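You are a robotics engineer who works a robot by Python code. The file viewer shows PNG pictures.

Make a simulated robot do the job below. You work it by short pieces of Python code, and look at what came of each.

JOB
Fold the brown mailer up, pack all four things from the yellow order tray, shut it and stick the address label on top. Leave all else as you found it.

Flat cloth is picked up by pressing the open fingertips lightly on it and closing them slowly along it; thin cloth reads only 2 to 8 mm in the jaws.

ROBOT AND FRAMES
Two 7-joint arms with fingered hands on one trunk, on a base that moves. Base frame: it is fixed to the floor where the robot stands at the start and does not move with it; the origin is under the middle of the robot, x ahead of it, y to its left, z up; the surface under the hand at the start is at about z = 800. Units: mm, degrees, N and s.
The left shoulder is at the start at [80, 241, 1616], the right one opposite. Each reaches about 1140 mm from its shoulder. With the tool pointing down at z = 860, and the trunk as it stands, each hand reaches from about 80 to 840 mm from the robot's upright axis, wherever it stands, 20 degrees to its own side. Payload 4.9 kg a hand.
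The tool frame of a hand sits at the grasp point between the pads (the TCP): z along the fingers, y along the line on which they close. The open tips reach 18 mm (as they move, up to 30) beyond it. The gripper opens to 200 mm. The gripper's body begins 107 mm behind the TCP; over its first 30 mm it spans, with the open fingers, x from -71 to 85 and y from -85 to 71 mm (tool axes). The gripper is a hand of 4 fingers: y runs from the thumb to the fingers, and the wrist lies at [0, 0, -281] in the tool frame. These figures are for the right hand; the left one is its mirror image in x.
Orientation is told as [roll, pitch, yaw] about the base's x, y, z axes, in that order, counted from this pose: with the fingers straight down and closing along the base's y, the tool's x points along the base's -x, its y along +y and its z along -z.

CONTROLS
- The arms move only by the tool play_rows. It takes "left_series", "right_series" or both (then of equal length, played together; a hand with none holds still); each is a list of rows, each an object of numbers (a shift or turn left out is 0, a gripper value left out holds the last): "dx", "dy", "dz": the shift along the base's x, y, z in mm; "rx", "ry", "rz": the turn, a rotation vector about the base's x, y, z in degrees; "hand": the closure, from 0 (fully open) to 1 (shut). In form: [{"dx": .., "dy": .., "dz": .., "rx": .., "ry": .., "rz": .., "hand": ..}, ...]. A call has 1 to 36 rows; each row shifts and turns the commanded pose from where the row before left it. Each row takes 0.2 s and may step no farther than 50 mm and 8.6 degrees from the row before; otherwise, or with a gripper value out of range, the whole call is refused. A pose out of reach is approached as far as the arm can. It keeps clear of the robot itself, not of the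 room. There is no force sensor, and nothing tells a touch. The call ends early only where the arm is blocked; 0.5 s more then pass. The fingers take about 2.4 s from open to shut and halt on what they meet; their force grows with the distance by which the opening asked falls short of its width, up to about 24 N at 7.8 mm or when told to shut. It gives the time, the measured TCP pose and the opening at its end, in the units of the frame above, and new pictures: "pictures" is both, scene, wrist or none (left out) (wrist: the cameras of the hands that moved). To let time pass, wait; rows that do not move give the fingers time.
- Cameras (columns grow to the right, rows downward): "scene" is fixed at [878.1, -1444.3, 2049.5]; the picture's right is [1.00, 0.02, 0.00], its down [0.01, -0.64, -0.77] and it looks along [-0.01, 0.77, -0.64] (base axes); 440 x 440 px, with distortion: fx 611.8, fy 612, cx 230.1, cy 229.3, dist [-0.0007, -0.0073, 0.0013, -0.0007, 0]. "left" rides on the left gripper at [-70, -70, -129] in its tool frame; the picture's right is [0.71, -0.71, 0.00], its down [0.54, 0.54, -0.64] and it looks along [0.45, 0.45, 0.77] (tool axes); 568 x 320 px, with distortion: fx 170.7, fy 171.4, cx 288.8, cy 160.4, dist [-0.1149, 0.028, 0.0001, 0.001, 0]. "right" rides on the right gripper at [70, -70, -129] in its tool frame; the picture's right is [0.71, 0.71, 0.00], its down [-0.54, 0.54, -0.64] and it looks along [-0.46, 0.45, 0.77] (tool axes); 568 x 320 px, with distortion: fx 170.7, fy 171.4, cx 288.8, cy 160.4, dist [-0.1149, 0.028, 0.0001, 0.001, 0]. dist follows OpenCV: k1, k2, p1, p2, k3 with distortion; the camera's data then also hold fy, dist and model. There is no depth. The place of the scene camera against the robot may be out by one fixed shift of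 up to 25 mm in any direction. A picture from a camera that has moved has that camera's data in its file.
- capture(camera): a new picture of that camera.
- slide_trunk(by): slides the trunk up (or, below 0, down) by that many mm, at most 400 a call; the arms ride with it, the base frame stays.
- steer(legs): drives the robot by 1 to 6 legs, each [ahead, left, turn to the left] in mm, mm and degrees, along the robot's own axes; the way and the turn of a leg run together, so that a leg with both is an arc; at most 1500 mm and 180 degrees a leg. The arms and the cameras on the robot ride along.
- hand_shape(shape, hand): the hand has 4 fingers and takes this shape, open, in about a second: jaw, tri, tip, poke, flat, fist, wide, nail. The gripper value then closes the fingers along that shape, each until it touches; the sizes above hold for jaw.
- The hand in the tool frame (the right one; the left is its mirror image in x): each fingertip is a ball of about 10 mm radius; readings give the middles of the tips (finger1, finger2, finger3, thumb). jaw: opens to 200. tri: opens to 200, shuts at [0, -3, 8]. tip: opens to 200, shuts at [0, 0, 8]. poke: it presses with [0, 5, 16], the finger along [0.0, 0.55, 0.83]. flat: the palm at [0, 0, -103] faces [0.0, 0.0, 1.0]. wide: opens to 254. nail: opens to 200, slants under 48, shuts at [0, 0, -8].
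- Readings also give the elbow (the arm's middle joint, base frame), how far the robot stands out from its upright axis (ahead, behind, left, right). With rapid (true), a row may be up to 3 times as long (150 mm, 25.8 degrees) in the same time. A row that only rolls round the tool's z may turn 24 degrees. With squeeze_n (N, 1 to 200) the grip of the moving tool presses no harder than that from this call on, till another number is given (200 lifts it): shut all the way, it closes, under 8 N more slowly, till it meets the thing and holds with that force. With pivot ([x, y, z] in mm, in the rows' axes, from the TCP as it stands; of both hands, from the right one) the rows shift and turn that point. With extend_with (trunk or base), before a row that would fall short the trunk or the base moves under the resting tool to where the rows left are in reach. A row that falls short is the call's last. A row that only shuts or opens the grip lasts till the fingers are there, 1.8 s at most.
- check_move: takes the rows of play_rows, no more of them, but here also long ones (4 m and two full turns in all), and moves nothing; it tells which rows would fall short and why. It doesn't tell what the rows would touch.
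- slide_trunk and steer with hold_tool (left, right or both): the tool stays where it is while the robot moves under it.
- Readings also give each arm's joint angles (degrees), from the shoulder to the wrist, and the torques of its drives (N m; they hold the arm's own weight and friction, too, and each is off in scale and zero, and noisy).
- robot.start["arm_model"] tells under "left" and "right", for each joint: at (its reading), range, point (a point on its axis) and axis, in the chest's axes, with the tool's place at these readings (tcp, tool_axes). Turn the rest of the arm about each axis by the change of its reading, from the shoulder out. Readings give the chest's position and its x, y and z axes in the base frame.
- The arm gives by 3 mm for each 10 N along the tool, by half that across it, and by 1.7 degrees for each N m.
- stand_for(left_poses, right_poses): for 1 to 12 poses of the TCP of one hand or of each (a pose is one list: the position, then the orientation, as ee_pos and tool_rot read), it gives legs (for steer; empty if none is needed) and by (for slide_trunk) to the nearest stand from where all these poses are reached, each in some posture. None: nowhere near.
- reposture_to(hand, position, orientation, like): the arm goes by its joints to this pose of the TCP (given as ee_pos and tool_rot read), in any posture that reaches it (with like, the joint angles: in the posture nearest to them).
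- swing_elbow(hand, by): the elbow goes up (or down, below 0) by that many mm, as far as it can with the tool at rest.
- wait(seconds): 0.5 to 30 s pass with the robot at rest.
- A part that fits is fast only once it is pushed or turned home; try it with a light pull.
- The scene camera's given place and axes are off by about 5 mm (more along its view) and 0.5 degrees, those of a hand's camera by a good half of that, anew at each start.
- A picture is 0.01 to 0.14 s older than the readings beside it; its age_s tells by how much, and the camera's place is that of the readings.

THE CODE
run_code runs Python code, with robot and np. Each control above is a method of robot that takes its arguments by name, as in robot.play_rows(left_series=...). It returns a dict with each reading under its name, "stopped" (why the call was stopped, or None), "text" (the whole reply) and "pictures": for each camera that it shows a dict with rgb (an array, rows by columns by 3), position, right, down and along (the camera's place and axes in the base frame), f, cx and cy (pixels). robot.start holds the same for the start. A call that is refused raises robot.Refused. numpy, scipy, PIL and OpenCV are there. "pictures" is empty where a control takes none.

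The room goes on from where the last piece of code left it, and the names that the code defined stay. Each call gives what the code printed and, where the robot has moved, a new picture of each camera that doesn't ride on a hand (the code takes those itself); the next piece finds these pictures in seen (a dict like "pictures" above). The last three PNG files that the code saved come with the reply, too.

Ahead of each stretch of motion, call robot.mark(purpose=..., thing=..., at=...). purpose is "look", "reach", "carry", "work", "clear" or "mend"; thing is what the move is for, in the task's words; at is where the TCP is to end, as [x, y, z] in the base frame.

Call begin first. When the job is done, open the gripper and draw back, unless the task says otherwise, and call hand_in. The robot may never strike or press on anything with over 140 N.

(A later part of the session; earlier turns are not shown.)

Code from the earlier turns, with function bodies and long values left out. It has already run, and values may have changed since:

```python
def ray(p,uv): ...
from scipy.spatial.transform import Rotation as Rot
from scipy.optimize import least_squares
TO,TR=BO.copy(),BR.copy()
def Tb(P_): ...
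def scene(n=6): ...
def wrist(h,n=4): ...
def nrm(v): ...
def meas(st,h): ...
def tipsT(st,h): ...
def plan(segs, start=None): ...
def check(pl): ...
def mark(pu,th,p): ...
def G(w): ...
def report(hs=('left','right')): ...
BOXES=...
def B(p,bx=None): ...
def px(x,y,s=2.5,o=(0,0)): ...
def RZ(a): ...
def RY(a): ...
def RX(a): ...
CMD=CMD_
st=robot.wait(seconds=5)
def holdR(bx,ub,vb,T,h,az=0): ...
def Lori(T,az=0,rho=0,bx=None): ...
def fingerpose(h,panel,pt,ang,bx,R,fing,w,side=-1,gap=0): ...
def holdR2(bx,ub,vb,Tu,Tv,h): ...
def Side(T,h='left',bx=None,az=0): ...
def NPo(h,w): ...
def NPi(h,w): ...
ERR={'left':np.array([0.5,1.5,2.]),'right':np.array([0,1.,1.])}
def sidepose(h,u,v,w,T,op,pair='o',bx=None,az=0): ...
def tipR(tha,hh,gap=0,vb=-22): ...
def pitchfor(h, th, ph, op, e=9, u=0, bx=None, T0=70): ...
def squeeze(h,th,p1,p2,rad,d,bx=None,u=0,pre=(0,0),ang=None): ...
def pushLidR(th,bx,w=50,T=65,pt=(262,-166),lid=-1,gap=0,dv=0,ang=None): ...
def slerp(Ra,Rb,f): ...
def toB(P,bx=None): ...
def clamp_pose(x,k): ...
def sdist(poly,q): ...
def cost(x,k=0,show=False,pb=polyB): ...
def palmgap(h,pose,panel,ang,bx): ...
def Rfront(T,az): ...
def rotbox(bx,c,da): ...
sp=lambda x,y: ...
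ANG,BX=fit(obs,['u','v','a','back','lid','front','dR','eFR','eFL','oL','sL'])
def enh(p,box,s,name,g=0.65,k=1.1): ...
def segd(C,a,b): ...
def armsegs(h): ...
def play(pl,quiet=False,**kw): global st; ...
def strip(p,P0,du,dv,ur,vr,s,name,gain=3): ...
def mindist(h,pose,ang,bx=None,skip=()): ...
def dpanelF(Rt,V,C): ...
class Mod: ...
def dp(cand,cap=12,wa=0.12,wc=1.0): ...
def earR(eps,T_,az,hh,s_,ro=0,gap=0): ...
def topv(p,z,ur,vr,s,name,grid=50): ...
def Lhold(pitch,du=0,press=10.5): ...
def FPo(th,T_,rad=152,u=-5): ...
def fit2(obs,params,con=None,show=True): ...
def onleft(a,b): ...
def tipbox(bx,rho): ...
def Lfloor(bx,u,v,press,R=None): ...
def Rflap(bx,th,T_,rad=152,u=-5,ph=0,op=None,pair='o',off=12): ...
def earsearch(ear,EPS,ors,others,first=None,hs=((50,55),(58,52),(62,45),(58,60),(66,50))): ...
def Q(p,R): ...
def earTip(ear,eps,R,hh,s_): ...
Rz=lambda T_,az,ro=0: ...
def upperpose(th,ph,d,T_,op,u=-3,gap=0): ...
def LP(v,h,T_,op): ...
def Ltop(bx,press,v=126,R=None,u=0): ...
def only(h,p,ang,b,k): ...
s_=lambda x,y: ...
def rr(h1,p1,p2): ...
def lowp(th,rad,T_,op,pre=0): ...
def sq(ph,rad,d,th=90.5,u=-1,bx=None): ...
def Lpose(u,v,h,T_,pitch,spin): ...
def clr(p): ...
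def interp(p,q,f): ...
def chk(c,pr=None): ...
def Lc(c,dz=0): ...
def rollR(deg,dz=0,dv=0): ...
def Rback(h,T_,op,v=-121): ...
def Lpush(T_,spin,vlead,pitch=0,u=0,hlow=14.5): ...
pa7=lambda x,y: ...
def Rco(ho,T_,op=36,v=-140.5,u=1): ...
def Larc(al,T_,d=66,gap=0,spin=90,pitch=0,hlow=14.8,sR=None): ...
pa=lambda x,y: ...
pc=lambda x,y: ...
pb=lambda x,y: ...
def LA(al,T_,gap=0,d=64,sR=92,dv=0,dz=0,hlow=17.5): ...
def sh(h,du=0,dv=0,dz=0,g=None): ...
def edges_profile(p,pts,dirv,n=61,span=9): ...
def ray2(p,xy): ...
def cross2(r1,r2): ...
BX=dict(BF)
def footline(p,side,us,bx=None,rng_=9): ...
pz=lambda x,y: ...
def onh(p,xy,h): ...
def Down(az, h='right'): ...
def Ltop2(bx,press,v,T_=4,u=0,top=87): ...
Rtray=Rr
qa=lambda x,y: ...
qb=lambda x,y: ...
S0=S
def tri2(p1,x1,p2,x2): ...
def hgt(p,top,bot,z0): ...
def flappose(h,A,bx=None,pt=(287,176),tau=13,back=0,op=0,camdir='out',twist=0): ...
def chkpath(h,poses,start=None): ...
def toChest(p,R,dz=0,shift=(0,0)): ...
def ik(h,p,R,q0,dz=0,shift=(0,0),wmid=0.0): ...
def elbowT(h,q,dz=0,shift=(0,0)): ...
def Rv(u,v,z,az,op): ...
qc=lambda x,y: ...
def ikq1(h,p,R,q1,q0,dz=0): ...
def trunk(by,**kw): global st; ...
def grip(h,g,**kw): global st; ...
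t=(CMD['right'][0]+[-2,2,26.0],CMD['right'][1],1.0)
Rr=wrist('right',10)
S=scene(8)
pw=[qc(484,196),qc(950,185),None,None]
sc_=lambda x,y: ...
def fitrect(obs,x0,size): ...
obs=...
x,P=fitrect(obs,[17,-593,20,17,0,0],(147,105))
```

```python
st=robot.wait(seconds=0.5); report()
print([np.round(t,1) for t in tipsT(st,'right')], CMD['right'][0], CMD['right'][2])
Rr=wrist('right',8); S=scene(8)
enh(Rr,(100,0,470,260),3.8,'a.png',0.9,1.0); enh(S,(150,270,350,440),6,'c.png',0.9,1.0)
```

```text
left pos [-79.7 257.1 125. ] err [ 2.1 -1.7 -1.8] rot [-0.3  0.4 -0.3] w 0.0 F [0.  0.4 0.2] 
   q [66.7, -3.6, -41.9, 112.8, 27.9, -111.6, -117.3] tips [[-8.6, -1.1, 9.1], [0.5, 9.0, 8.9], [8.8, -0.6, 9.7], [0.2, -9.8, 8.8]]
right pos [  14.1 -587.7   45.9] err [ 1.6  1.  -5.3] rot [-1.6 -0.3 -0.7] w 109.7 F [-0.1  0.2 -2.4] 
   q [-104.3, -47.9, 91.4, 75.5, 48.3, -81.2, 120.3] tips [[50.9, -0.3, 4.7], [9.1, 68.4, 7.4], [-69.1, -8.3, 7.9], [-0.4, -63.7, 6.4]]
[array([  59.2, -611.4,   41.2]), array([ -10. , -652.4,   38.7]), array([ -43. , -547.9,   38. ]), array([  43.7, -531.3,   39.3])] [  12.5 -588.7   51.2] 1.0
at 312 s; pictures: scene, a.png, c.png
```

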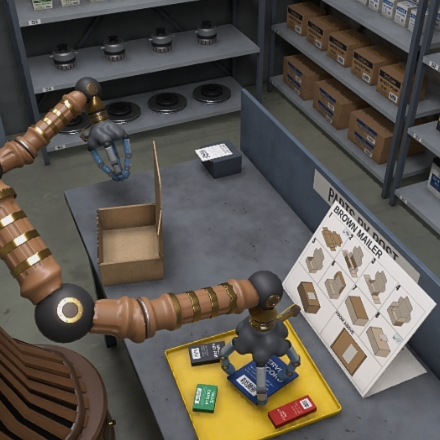

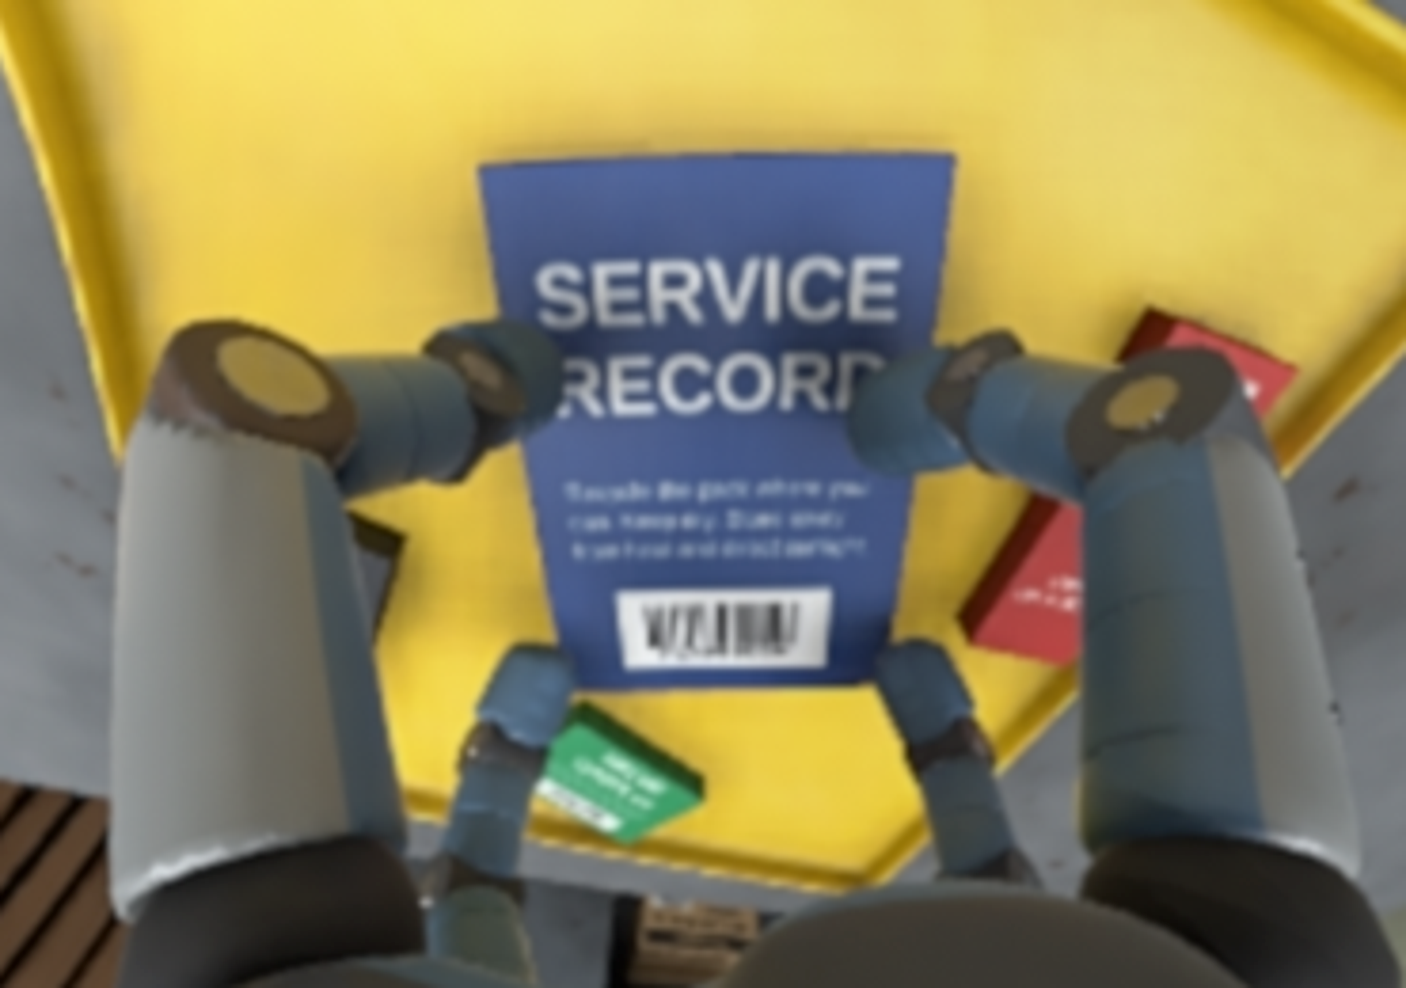

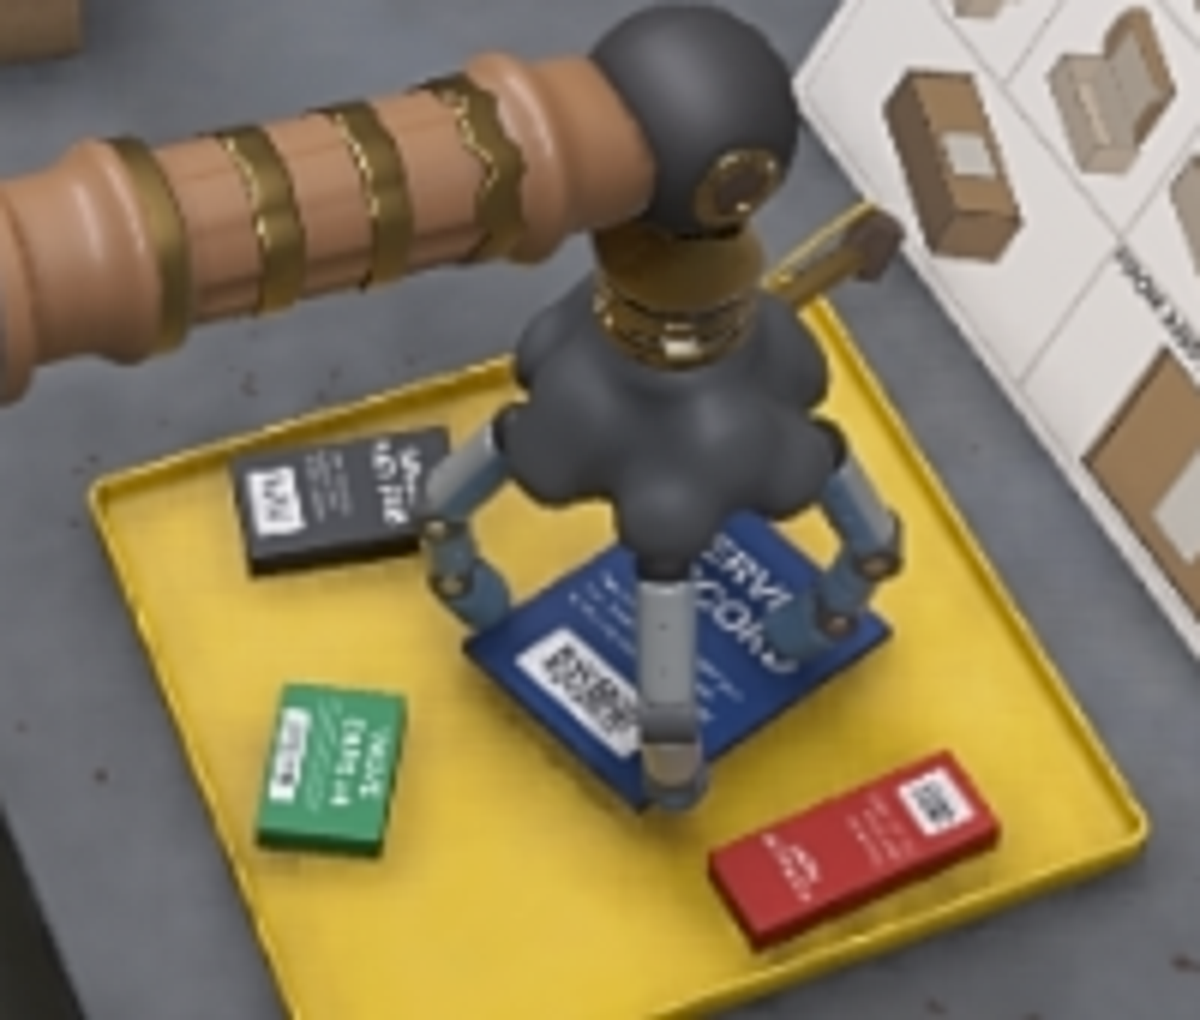

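```python
obs=[(Rr,0,qc(479,166)),(Rr,1,qc(957,155)),(Rr,(2,3),qc(620,689)),(Rr,(2,3),qc(860,684)),(Rr,(0,3),qc(556,630)),(Rr,(1,2),qc(895,625)),(S,1,sc_(893,630)),(S,3,sc_(464,648)),(S,2,sc_(640,808))]
xb,Pb=fitrect(obs,[17,-593,20,17,0,0],(147,105)); print(np.round(Pb,1))
tp=np.array(tipsT(st,'right')); Rb_=RZ(xb[3])@RY(xb[4])@RX(xb[5]); print(np.round((tp-xb[:3])@Rb_,1))
# front rim of the tray, from the hover picture
for xy in (qa(130,980),qa(350,1020),qa(575,1060)): print('rim',np.round(onh(Rtray,xy,16.5),1))
print('rim by scene',np.round(onh(S0,pz(108,325),16.5),1),np.round(onh(S0,pz(340,935),16.5),1))
```

```text
[  29.4 -584.9   15.4   17.4    6.5   -1.4] [ 0.2  0.7  0.2 -0.   1.  -0.3 -0.7  0.8 -0.4 -1.1 -1.1 -1.7 -1.5 -0.5 -1.2 -1.  -1.  -1.5 -1.2]
[[  83.2 -513.     5.8]
 [ 114.9 -613.1    8.3]
 [ -24.5 -656.8   25. ]
 [ -56.1 -556.7   22.4]]
[[ 17.4 -34.9  27.1]
 [-60.1 -53.   15.4]
 [-60.2  56.5  17.2]
 [ 26.8  46.1  28.2]]
rim [-171.3 -559.7   16.5]
rim [-172.9 -635.    16.5]
rim [-176.  -720.6   16.5]
rim by scene [-168.6 -411.1   16.5] [-183.7 -674.7   16.5]
at 312 s; pictures: none, as the robot has not moved
```

```python
p0,R0,_=CMD['right']; pm,_=meas(st,'right'); off=p0-pm
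w1=(p0+[-10,0,5],RZ(-1)@R0,1.0)
w2=(np.array([-152.5,-580,pm[2]+6])+off,RZ(-18.4)@R0,1.0)
w3=(w2[0]-[0,0,6.5],w2[1],1.0)
pl=plan([dict(right=w1,v=8),dict(right=w2,v=16),dict(right=w3,v=4)]); check(pl)
mark('mend','service record booklet',w3[0])
play(pl)
print([np.round(t,1) for t in tipsT(st,'right')])
Rr=wrist('right',8); S=scene(8)
enh(Rr,(100,0,470,260),3.8,'a.png',0.9,1.0); enh(S,(130,270,330,440),6,'c.png',0.9,1.0)
```

```text
right 14 rows: every row is in reach
right fingertips at the last pose, as now bent (base frame): [[848.0, -615.0, 841.0], [783.0, -662.0, 838.0], [740.0, -562.0, 837.0], [824.0, -536.0, 839.0]]
left pos [-78.8 255.9 124.9] err [ 3.  -2.8 -1.9] rot [-0.3  0.4 -0.3] w 0.0 F [-0.6  0.8  0.8] 
   q [66.7, -3.5, -42.0, 112.7, 28.0, -111.6, -117.1] tips [[-8.6, -1.1, 9.1], [0.5, 9.0, 8.9], [8.8, -0.6, 9.7], [0.2, -9.8, 8.8]]
right pos [-153.3 -580.7   46.5] err [ 0.9  0.3 -4.2] rot [-1.5  0.2 -0.6] w 109.3 F [ 0.7  0.4 -0.3] 
   q [-71.9, -40.7, 76.2, 99.6, 39.2, -88.5, 134.4] tips [[50.9, -0.3, 4.7], [9.1, 68.4, 7.4], [-69.3, -9.9, 7.6], [-0.4, -63.7, 6.4]]
[array([-117.9, -617.3,   41.7]), array([-196.5, -634.5,   39.2]), array([-194. , -523.7,   39. ]), array([-107.5, -536.4,   40. ])]
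at 318 s; pictures: scene, a.png, c.png
```

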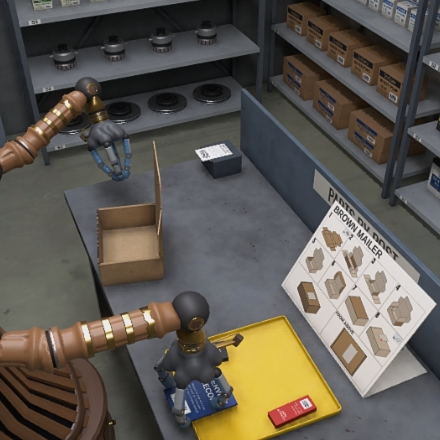

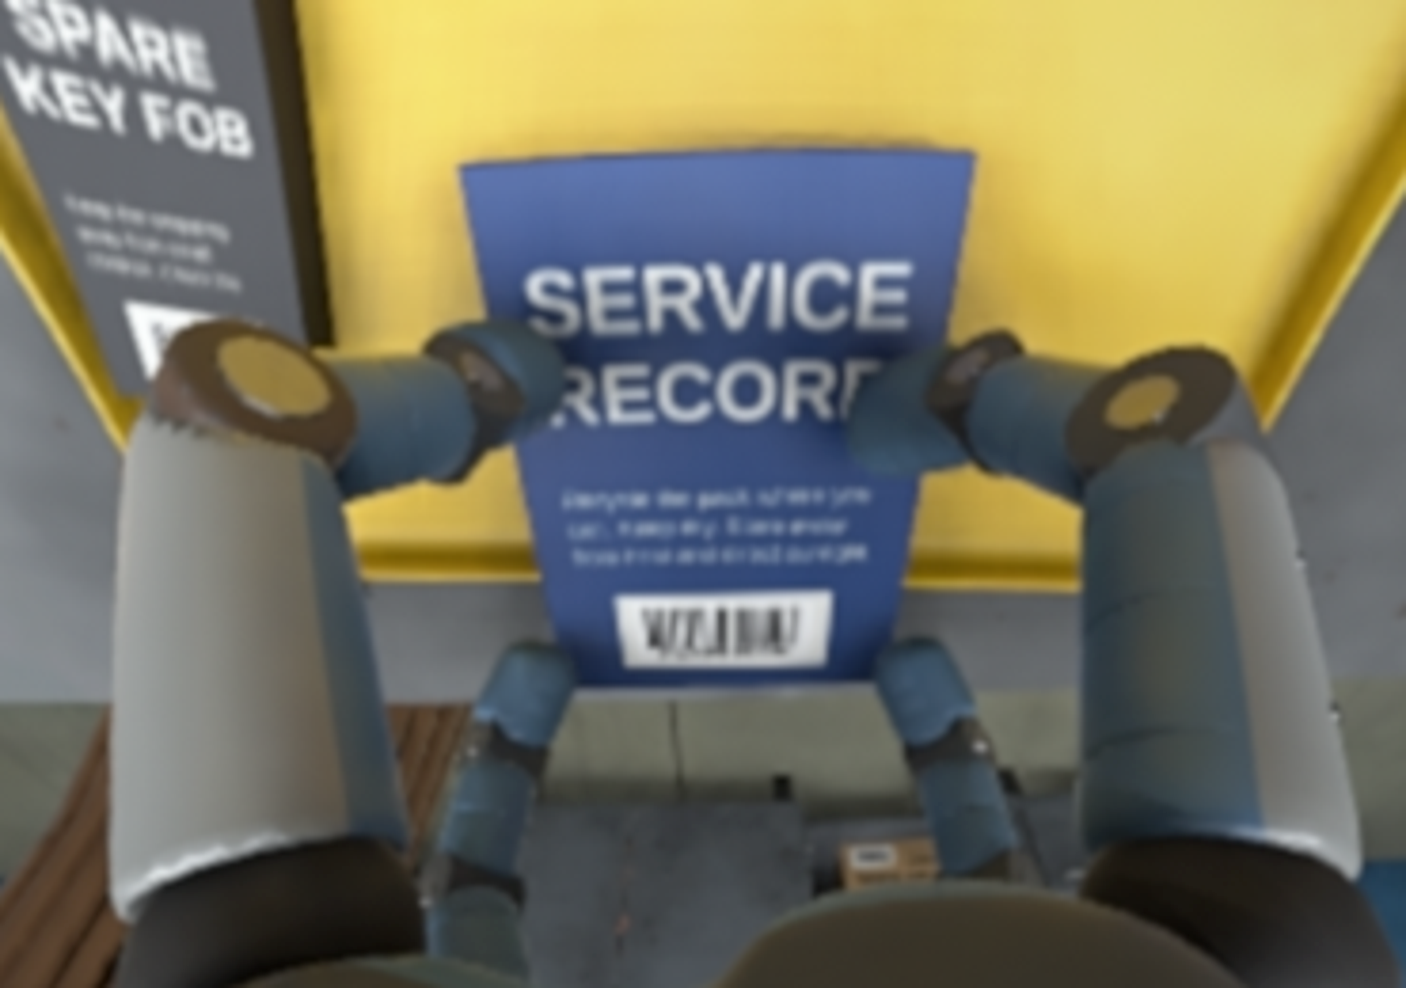

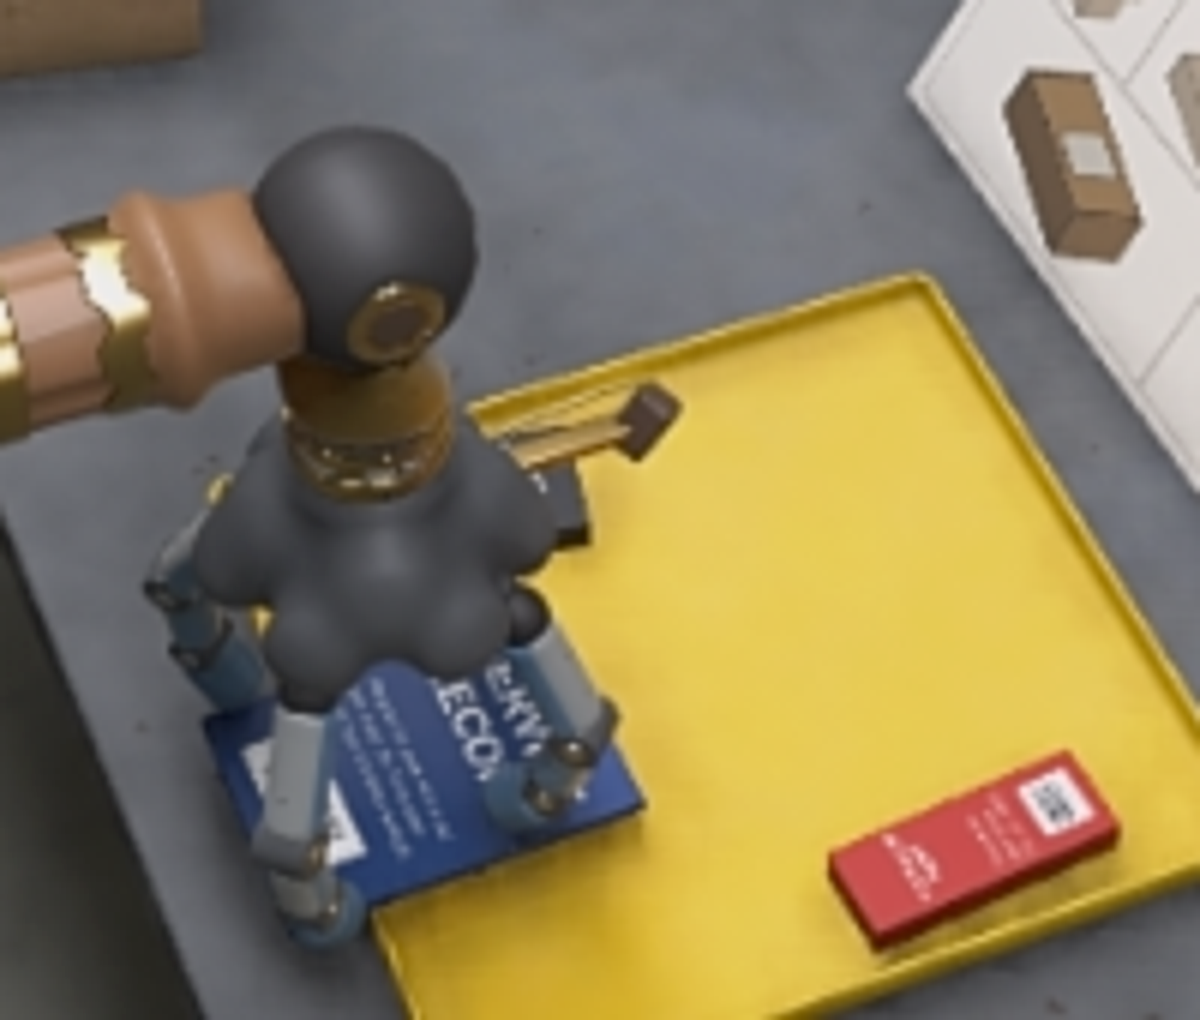

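```python
sc2=lambda x,y: px(x,y,6,(130,270))
obs=[(Rr,0,qc(460,169)),(Rr,1,qc(976,155)),(Rr,(2,3),qc(620,687)),(Rr,(2,3),qc(860,682)),(Rr,(0,3),qc(553,630)),(Rr,(1,2),qc(896,625)),(S,1,sc2(648,800)),(S,3,sc2(204,722))]
xb,Pb=fitrect(obs,[-135,-580,20,0,0,0],(147,105)); print(np.round(Pb,1))
xb2,Pb2=fitrect(obs[:6],[-135,-580,20,0,0,0],(147,105)); print(np.round(Pb2,1))
tp=np.array(tipsT(st,'right')); Rb_=RZ(xb2[3])@RY(xb2[4])@RX(xb2[5]); print(np.round((tp-xb2[:3])@Rb_,1))
for xy in (qc(370,578),qc(520,580),qc(920,588),qc(1070,590)): print('rim',np.round(onh(Rr,xy,16.5),1))
for xy in (qc(60,704),qc(1380,680)): print('edge',np.round(onh(Rr,xy,0),1))
```

```text
[-137.4 -581.1   21.4   -0.3    1.3   -0.7] [ 0.8  0.  -0.   0.   0.3 -0.1 -0.2  0.7  0.2 -0.3 -1.4 -0.5 -0.7 -0.8 -0.6 -0.6]
[[ -63.7 -529.    19.1]
 [ -64.3 -634.    20.3]
 [-211.2 -633.1   23.7]
 [-210.6 -528.1   22.4]]
[-137.3 -581.7   20.9   -0.4    1.7    0.6] [ 0.1 -0.2 -0.1  0.   0.1 -0.   0.1  0.1  0.4 -0.2]
[[ -63.4 -529.7   19.3]
 [ -64.2 -634.7   18.2]
 [-211.1 -633.6   22.6]
 [-210.3 -528.7   23.6]]
[[ 19.  -35.3  21.7]
 [-59.4 -53.1  17.1]
 [-57.6  57.7  15.8]
 [ 28.9  45.7  19.5]]
rim [-168.1 -472.3   16.5]
rim [-170.5 -519.7   16.5]
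rim [-176.8 -641.1   16.5]
rim [-178.7 -689.5   16.5]
edge [-243.7 -285.6    0. ]
edge [-243.6 -858.4    0. ]
at 318 s; pictures: none, as the robot has not moved
```

```python
ERR['right']=np.array([-0.9,-0.3,4.2]); RCp=Rot.from_rotvec(np.radians([1.5,-0.2,0.6])).as_matrix()
pc_,Rc_,_=CMD['right']; g=G(178)
t1=Rv(-137.3,-581.5,46,-0.4,178); t2=Rv(-137.3,-581.5,25.5,-0.4,178)
pl=plan([dict(right=(pc_,Rc_,g),n=3,gs=False),dict(right=t1,n=3),dict(right=t2,n=2)]); check(pl)
mark('mend','service record booklet',t2[0])
play(pl)
print([np.round(t,1) for t in tipsT(st,'right')])
Rr=wrist('right',8); S=scene(8)
enh(Rr,(100,0,470,260),3.8,'a.png',0.9,1.0); enh(S,(130,270,330,440),6,'c.png',0.9,1.0)
```

```text
right 8 rows: every row is in reach
right fingertips at the last pose, as now bent (base frame): [[863.0, -608.0, 820.0], [799.0, -657.0, 817.0], [754.0, -556.0, 816.0], [838.0, -530.0, 818.0]]
left pos [-79.1 256.1 125. ] err [ 2.7 -2.7 -1.8] rot [-0.3  0.4 -0.3] w 0.0 F [0.1 0.3 0. ] 
   q [66.7, -3.5, -42.0, 112.8, 28.0, -111.6, -117.1] tips [[-8.6, -1.1, 9.1], [0.5, 9.0, 8.9], [8.8, -0.6, 9.7], [0.2, -9.8, 8.8]]
right pos [-137.4 -582.4   25.1] err [ 0.8 -0.6 -4.6] rot [-1.5  0.1 -0.4] w 178.7 F [ 0.9 -0.  -1.3] 
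   q [-75.1, -39.5, 77.7, 95.2, 38.5, -86.0, 132.7] tips [[98.1, 0.2, 7.7], [0.1, 100.1, 7.8], [-99.2, 0.0, 8.5], [-0.5, -99.3, 8.4]]
[array([ -68.3, -652.1,   17.6]), array([-208.2, -653.1,   17.1]), array([-207.3, -512.1,   16.4]), array([ -67.3, -512. ,   16.9])]
at 328 s; pictures: scene, a.png, c.png
```

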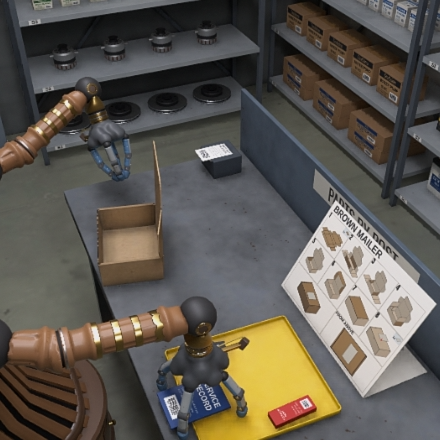

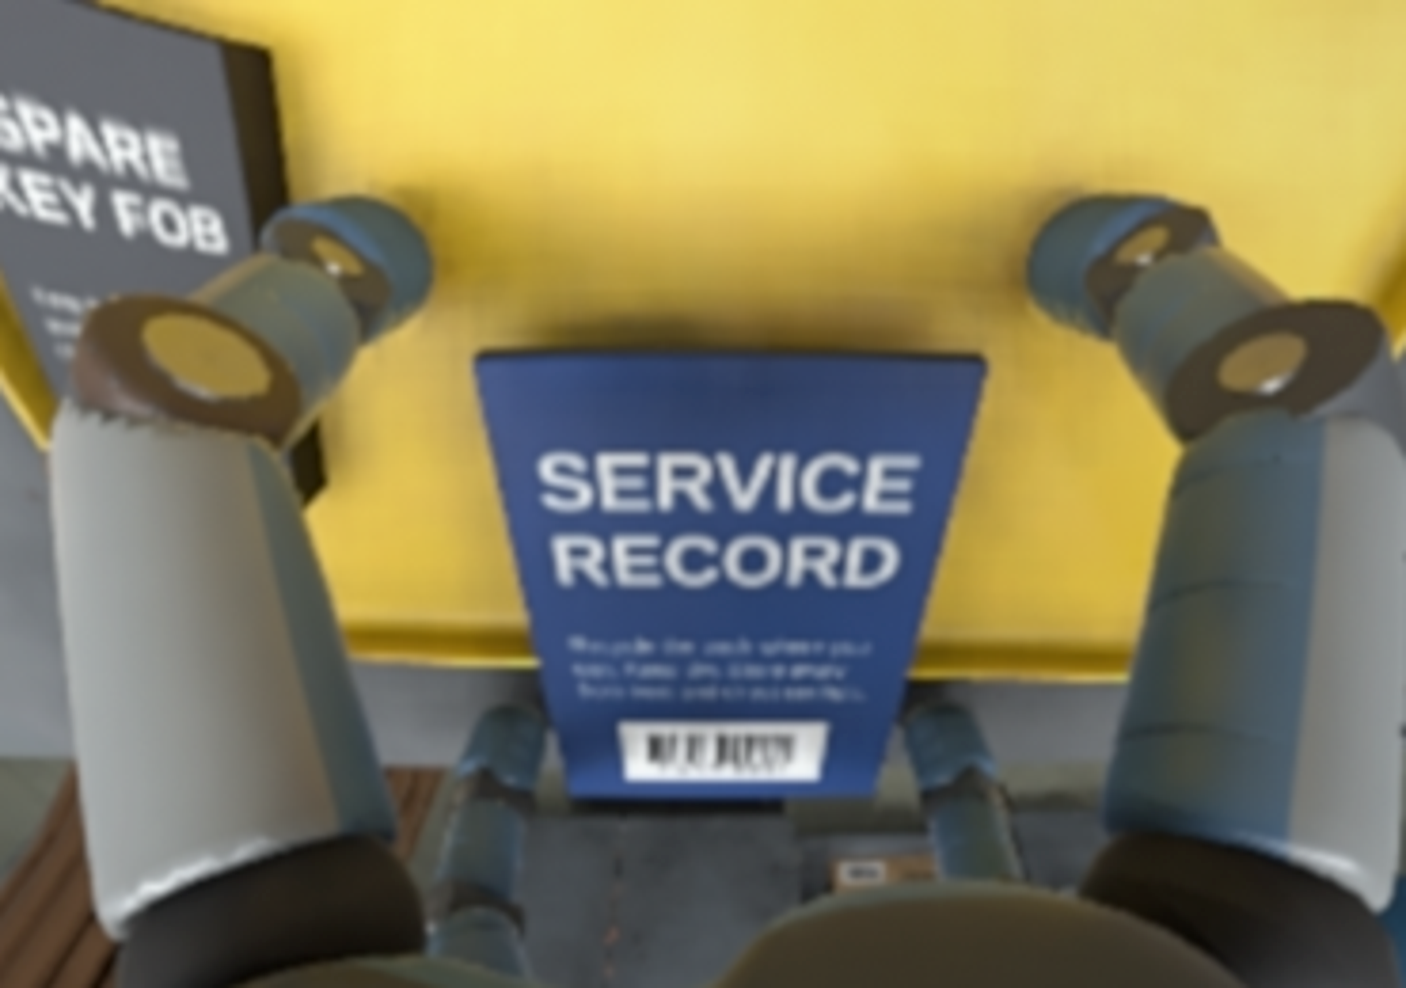

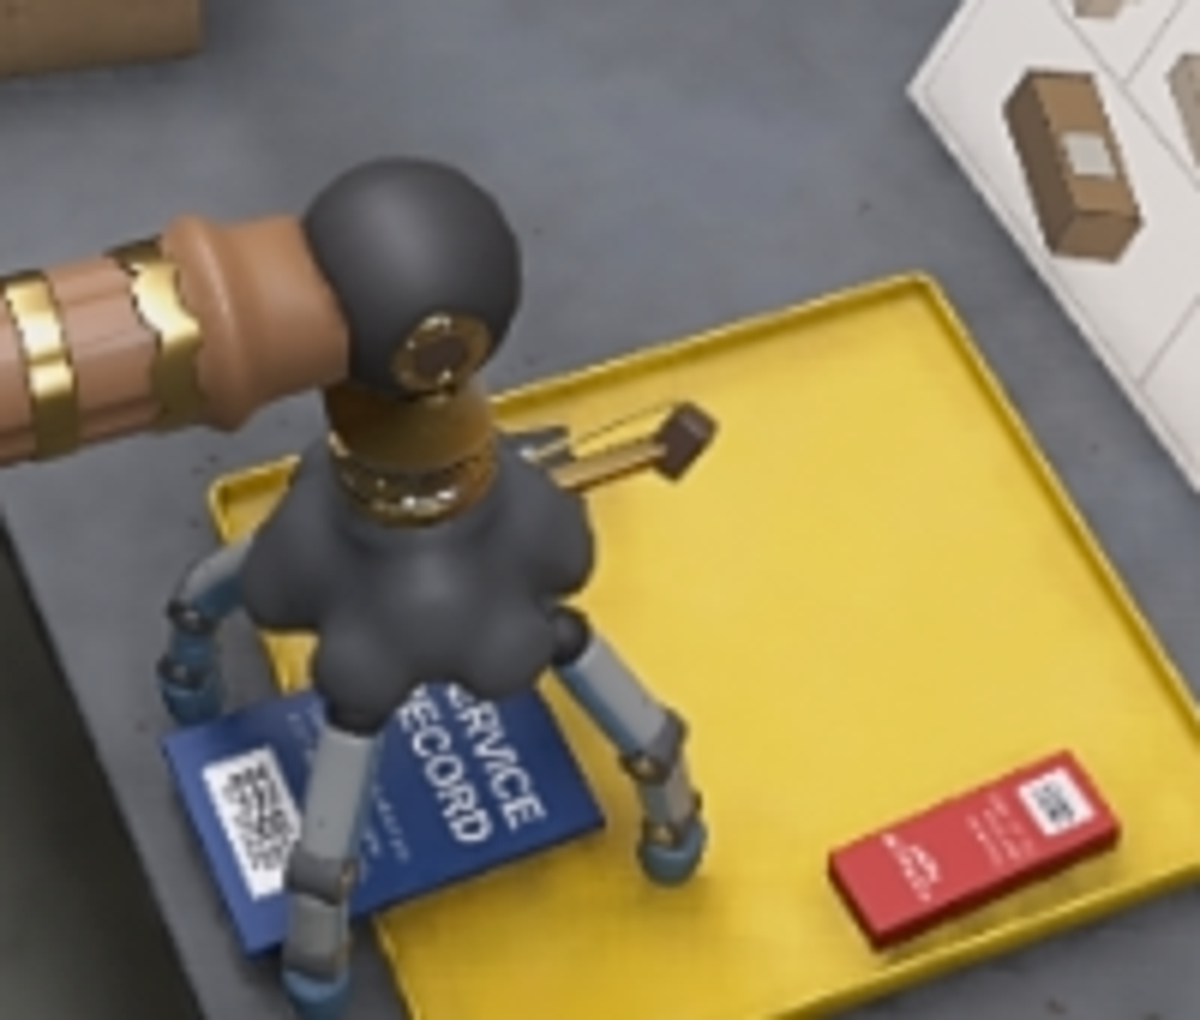

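```python
obs=[(Rr,0,qc(474,366)),(Rr,1,qc(986,369)),(Rr,2,qc(872,795)),(Rr,3,qc(570,798)),(S,1,sc2(606,818)),(S,3,sc2(163,742)),(S,2,sc2(248,948))]
xb,Pb=fitrect(obs,[-135,-580,20,0,0,0],(147,105)); print(np.round(Pb,1))
xb2,Pb2=fitrect(obs[:4],[-135,-580,20,0,0,0],(147,105)); print(np.round(Pb2,1))
col=Rr['rgb'][86:100,275:305].mean(1); print(np.round(col).astype(int).tolist())
```

```text
[-155.8 -581.8   21.5   -1.1    0.4   -0.3] [ 0.6 -0.  -0.2  0.3  0.5 -0.3 -0.1  1.  -0.2  0.1 -0.4 -0.3 -1.6 -0.4 -0.7 -0.2 -0.6 -0.5 -1.6 -0.3 -0.5]
[[ -81.3 -530.7   20.6]
 [ -83.3 -635.6   21.2]
 [-230.3 -632.9   22.3]
 [-228.3 -527.9   21.7]]
[-155.7 -582.5   21.1   -1.2    0.4    1.1] [-0.   0.   0.   0.   0.  -0.  -0.  -0.   0.1  0.  -0.  -0.1]
[[ -81.  -531.6   21.6]
 [ -83.3 -636.5   19.6]
 [-230.3 -633.4   20.6]
 [-228.  -528.4   22.6]]
[[95, 76, 31], [91, 72, 29], [86, 68, 28], [78, 63, 26], [68, 56, 26], [57, 49, 30], [47, 45, 41], [41, 45, 57], [40, 50, 75], [42, 55, 87], [42, 56, 91], [42, 56, 91], [41, 56, 91], [41, 55, 91]]
at 328 s; pictures: none, as the robot has not moved
```

```python
t=Rv(-155.7,-582,25.2,-1.2,172)
mark('reach','service record booklet',t[0])
play(plan([dict(right=t,n=2)]),quiet=True)
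grip('right',1.0,squeeze_n=12)
Rr=wrist('right',6); enh(Rr,(100,0,470,260),3.8,'a.png',0.9,1.0)
```

```text
right pos [-155.8 -583.1   24.2] err [ 0.8 -0.8 -5.2] rot [-1.6  0.1 -0.5] w 152.8 F [ 0.2  0.2 -0.6] 
   q [-71.5, -40.0, 75.1, 97.2, 38.4, -85.9, 133.4] tips [[86.2, 0.9, 8.1], [0.3, 86.5, 8.2], [-85.8, -0.2, 8.2], [0.3, -86.1, 7.6]]
[array([ -96.6, -645.8,   16.4]), array([-217.8, -643.3,   16. ]), array([-215.2, -521.2,   15.7]), array([ -93.6, -523.5,   16.6])]
at 330 s; pictures: scene, a.png
```

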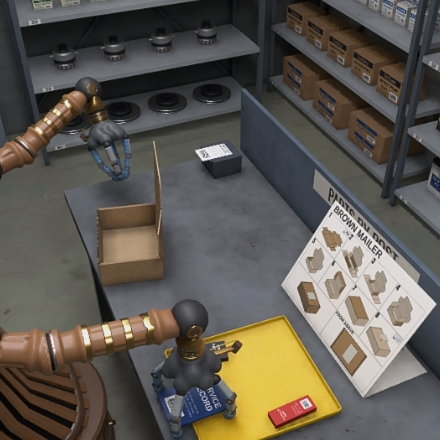

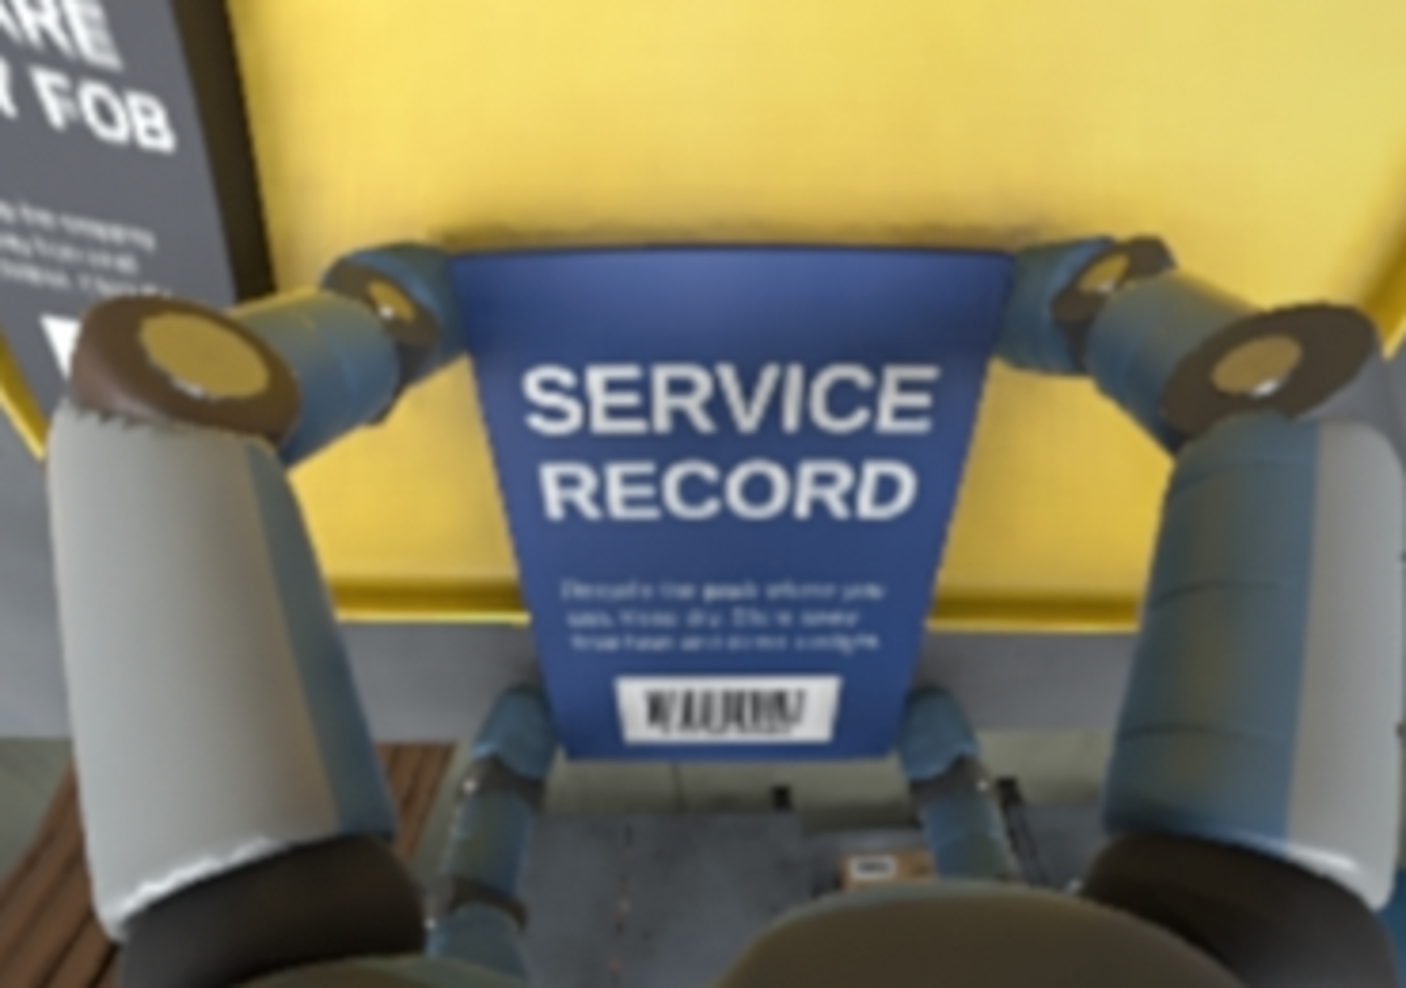

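```python
BOXES['green']=([-172,-630,0],[-85,-532,17]); BOXES['black']=([-125,-497,0],[-15,-415,17])
c1=Rv(-155.7,-582,55,-1.2,0)
mark('carry','service record booklet',B([2,0,22]))
play(plan([dict(right=c1,v=10)]))
Rr=wrist('right',6); enh(Rr,(100,0,470,260),3.8,'a.png',0.9,1.0)
azb=90+BX['a']
def Rb_(u,v,z,az,op): p=B([u,v,0]); return Rv(p[0],p[1],z,az,op)
c2=Rv(-175,-500,122,22,0); c3=Rb_(-32,-290,130,azb-3,0); c4=Rb_(-25,-110,130,azb,0); c5=Rb_(0,0,125,azb,0); c6=Rb_(2,0,45,azb,0)
plB=plan([dict(right=c2,v=30),dict(right=c3,v=40),dict(right=c4,v=45),dict(right=c5,v=40)])
check(plB)
def clearR(pl,op,thr=8,skip=()):
    for i,p in enumerate(pl['right']):
        q=(p[0]-ERR['right'],RCp.T@p[1],G(op)); m=mindist('right',q,ANG,BX,skip=skip); d=rr(0,(*meas(st,'left'),CMD['left'][2]),q)
        if m[0]<thr or d[0]<25: print(i,np.round(toB(q[0])),m,d)
clearR(plB,153,12)
clearR(plan([dict(right=c6,v=20)],start={'right':c5,'left':CMD['left']}),153,12)
```

```text
left pos [-79.1 256.  125. ] err [ 2.7 -2.8 -1.8] rot [-0.3  0.4 -0.3] w 0.0 F [-0.3  0.5  0.6] 
   q [66.7, -3.5, -42.0, 112.7, 28.0, -111.6, -117.1] tips [[-8.6, -1.1, 9.1], [0.5, 9.0, 8.9], [8.8, -0.6, 9.7], [0.2, -9.8, 8.8]]
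right pos [-155.6 -584.3   53.9] err [ 1.  -2.  -5.3] rot [-1.6  0.1 -0.5] w 133.9 F [-0.3  0.2 -0.5] 
   q [-71.1, -40.8, 76.5, 100.7, 39.3, -89.2, 134.0] tips [[72.5, 1.9, 9.5], [3.4, 72.6, 7.4], [-75.3, -2.8, 8.7], [-0.3, -80.6, 8.8]]
right 19 rows: every row is in reach
right fingertips at the last pose, as now bent (base frame): [[620.0, 7.0, 918.0], [637.0, -90.0, 916.0], [531.0, -111.0, 912.0], [511.0, -5.0, 915.0]]
at 331 s; pictures: scene, a.png
```

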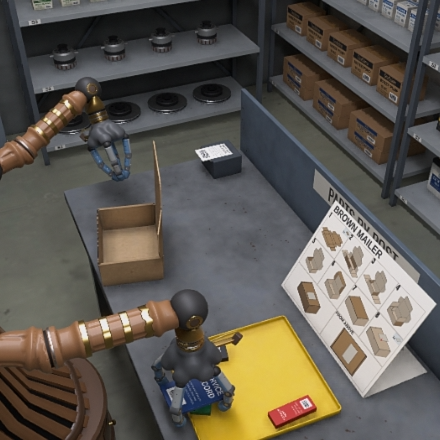

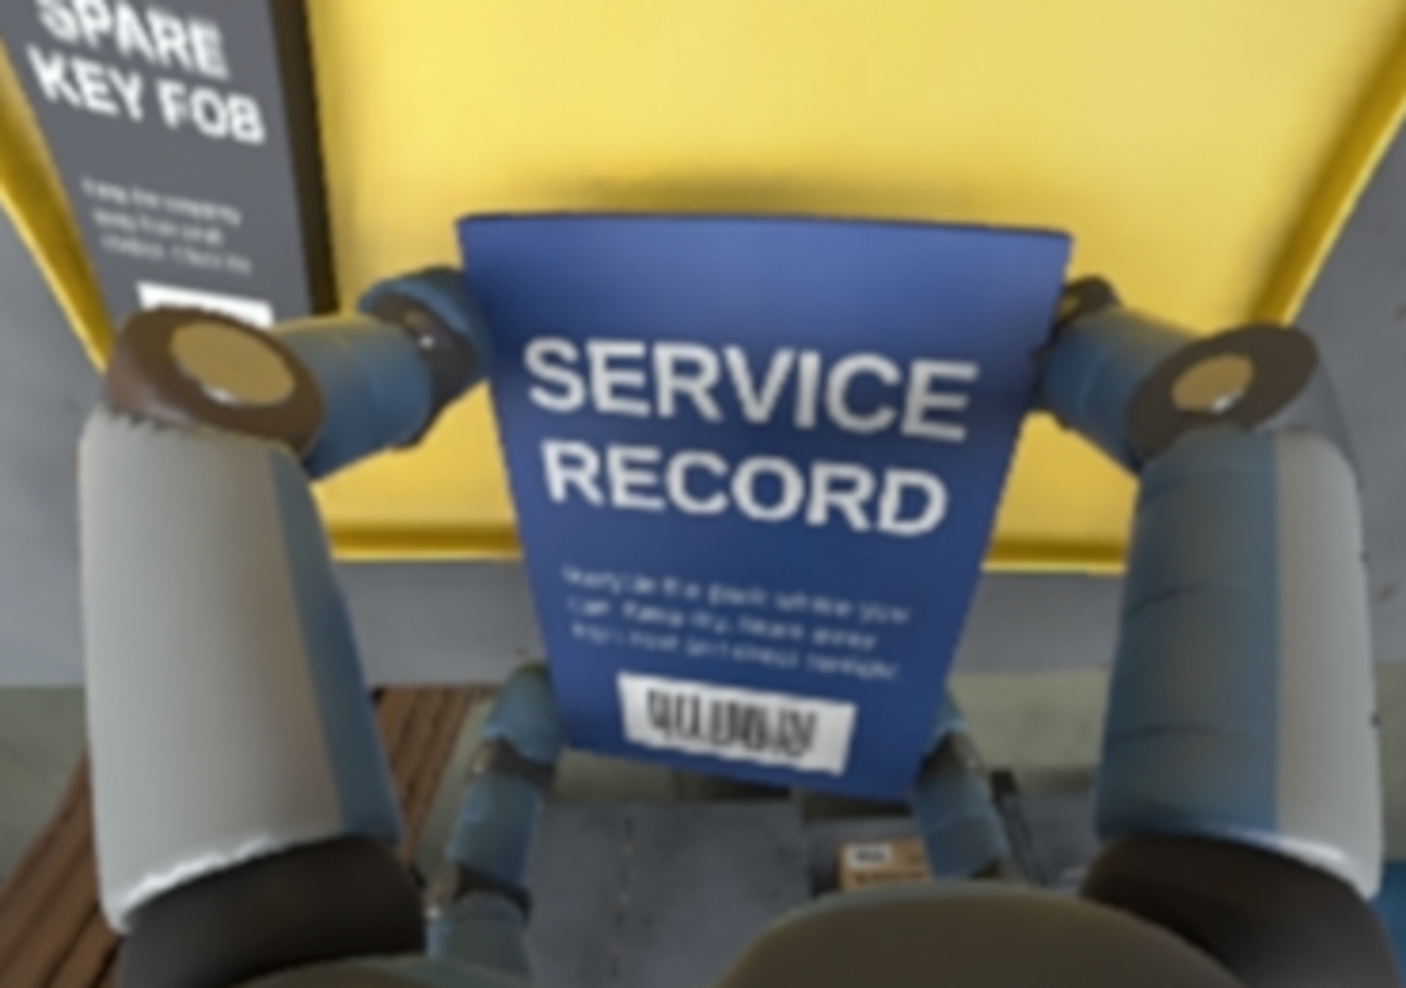

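```python
r=robot.check_move(right_series=[dict(dz=0.0)]); print(r['text'])
Rr=wrist('right',6); S=scene(6); enh(Rr,(100,0,470,260),3.8,'a.png',0.9,1.0); enh(S,(130,270,330,440),6,'c.png',0.9,1.0)
```

```text
every row is in reach
right fingertips at the last pose, as now bent (base frame): [[866.0, -627.0, 846.0], [775.0, -666.0, 846.0], [730.0, -567.0, 845.0], [828.0, -524.0, 845.0]]
at 331 s; pictures: scene, a.png, c.png
```

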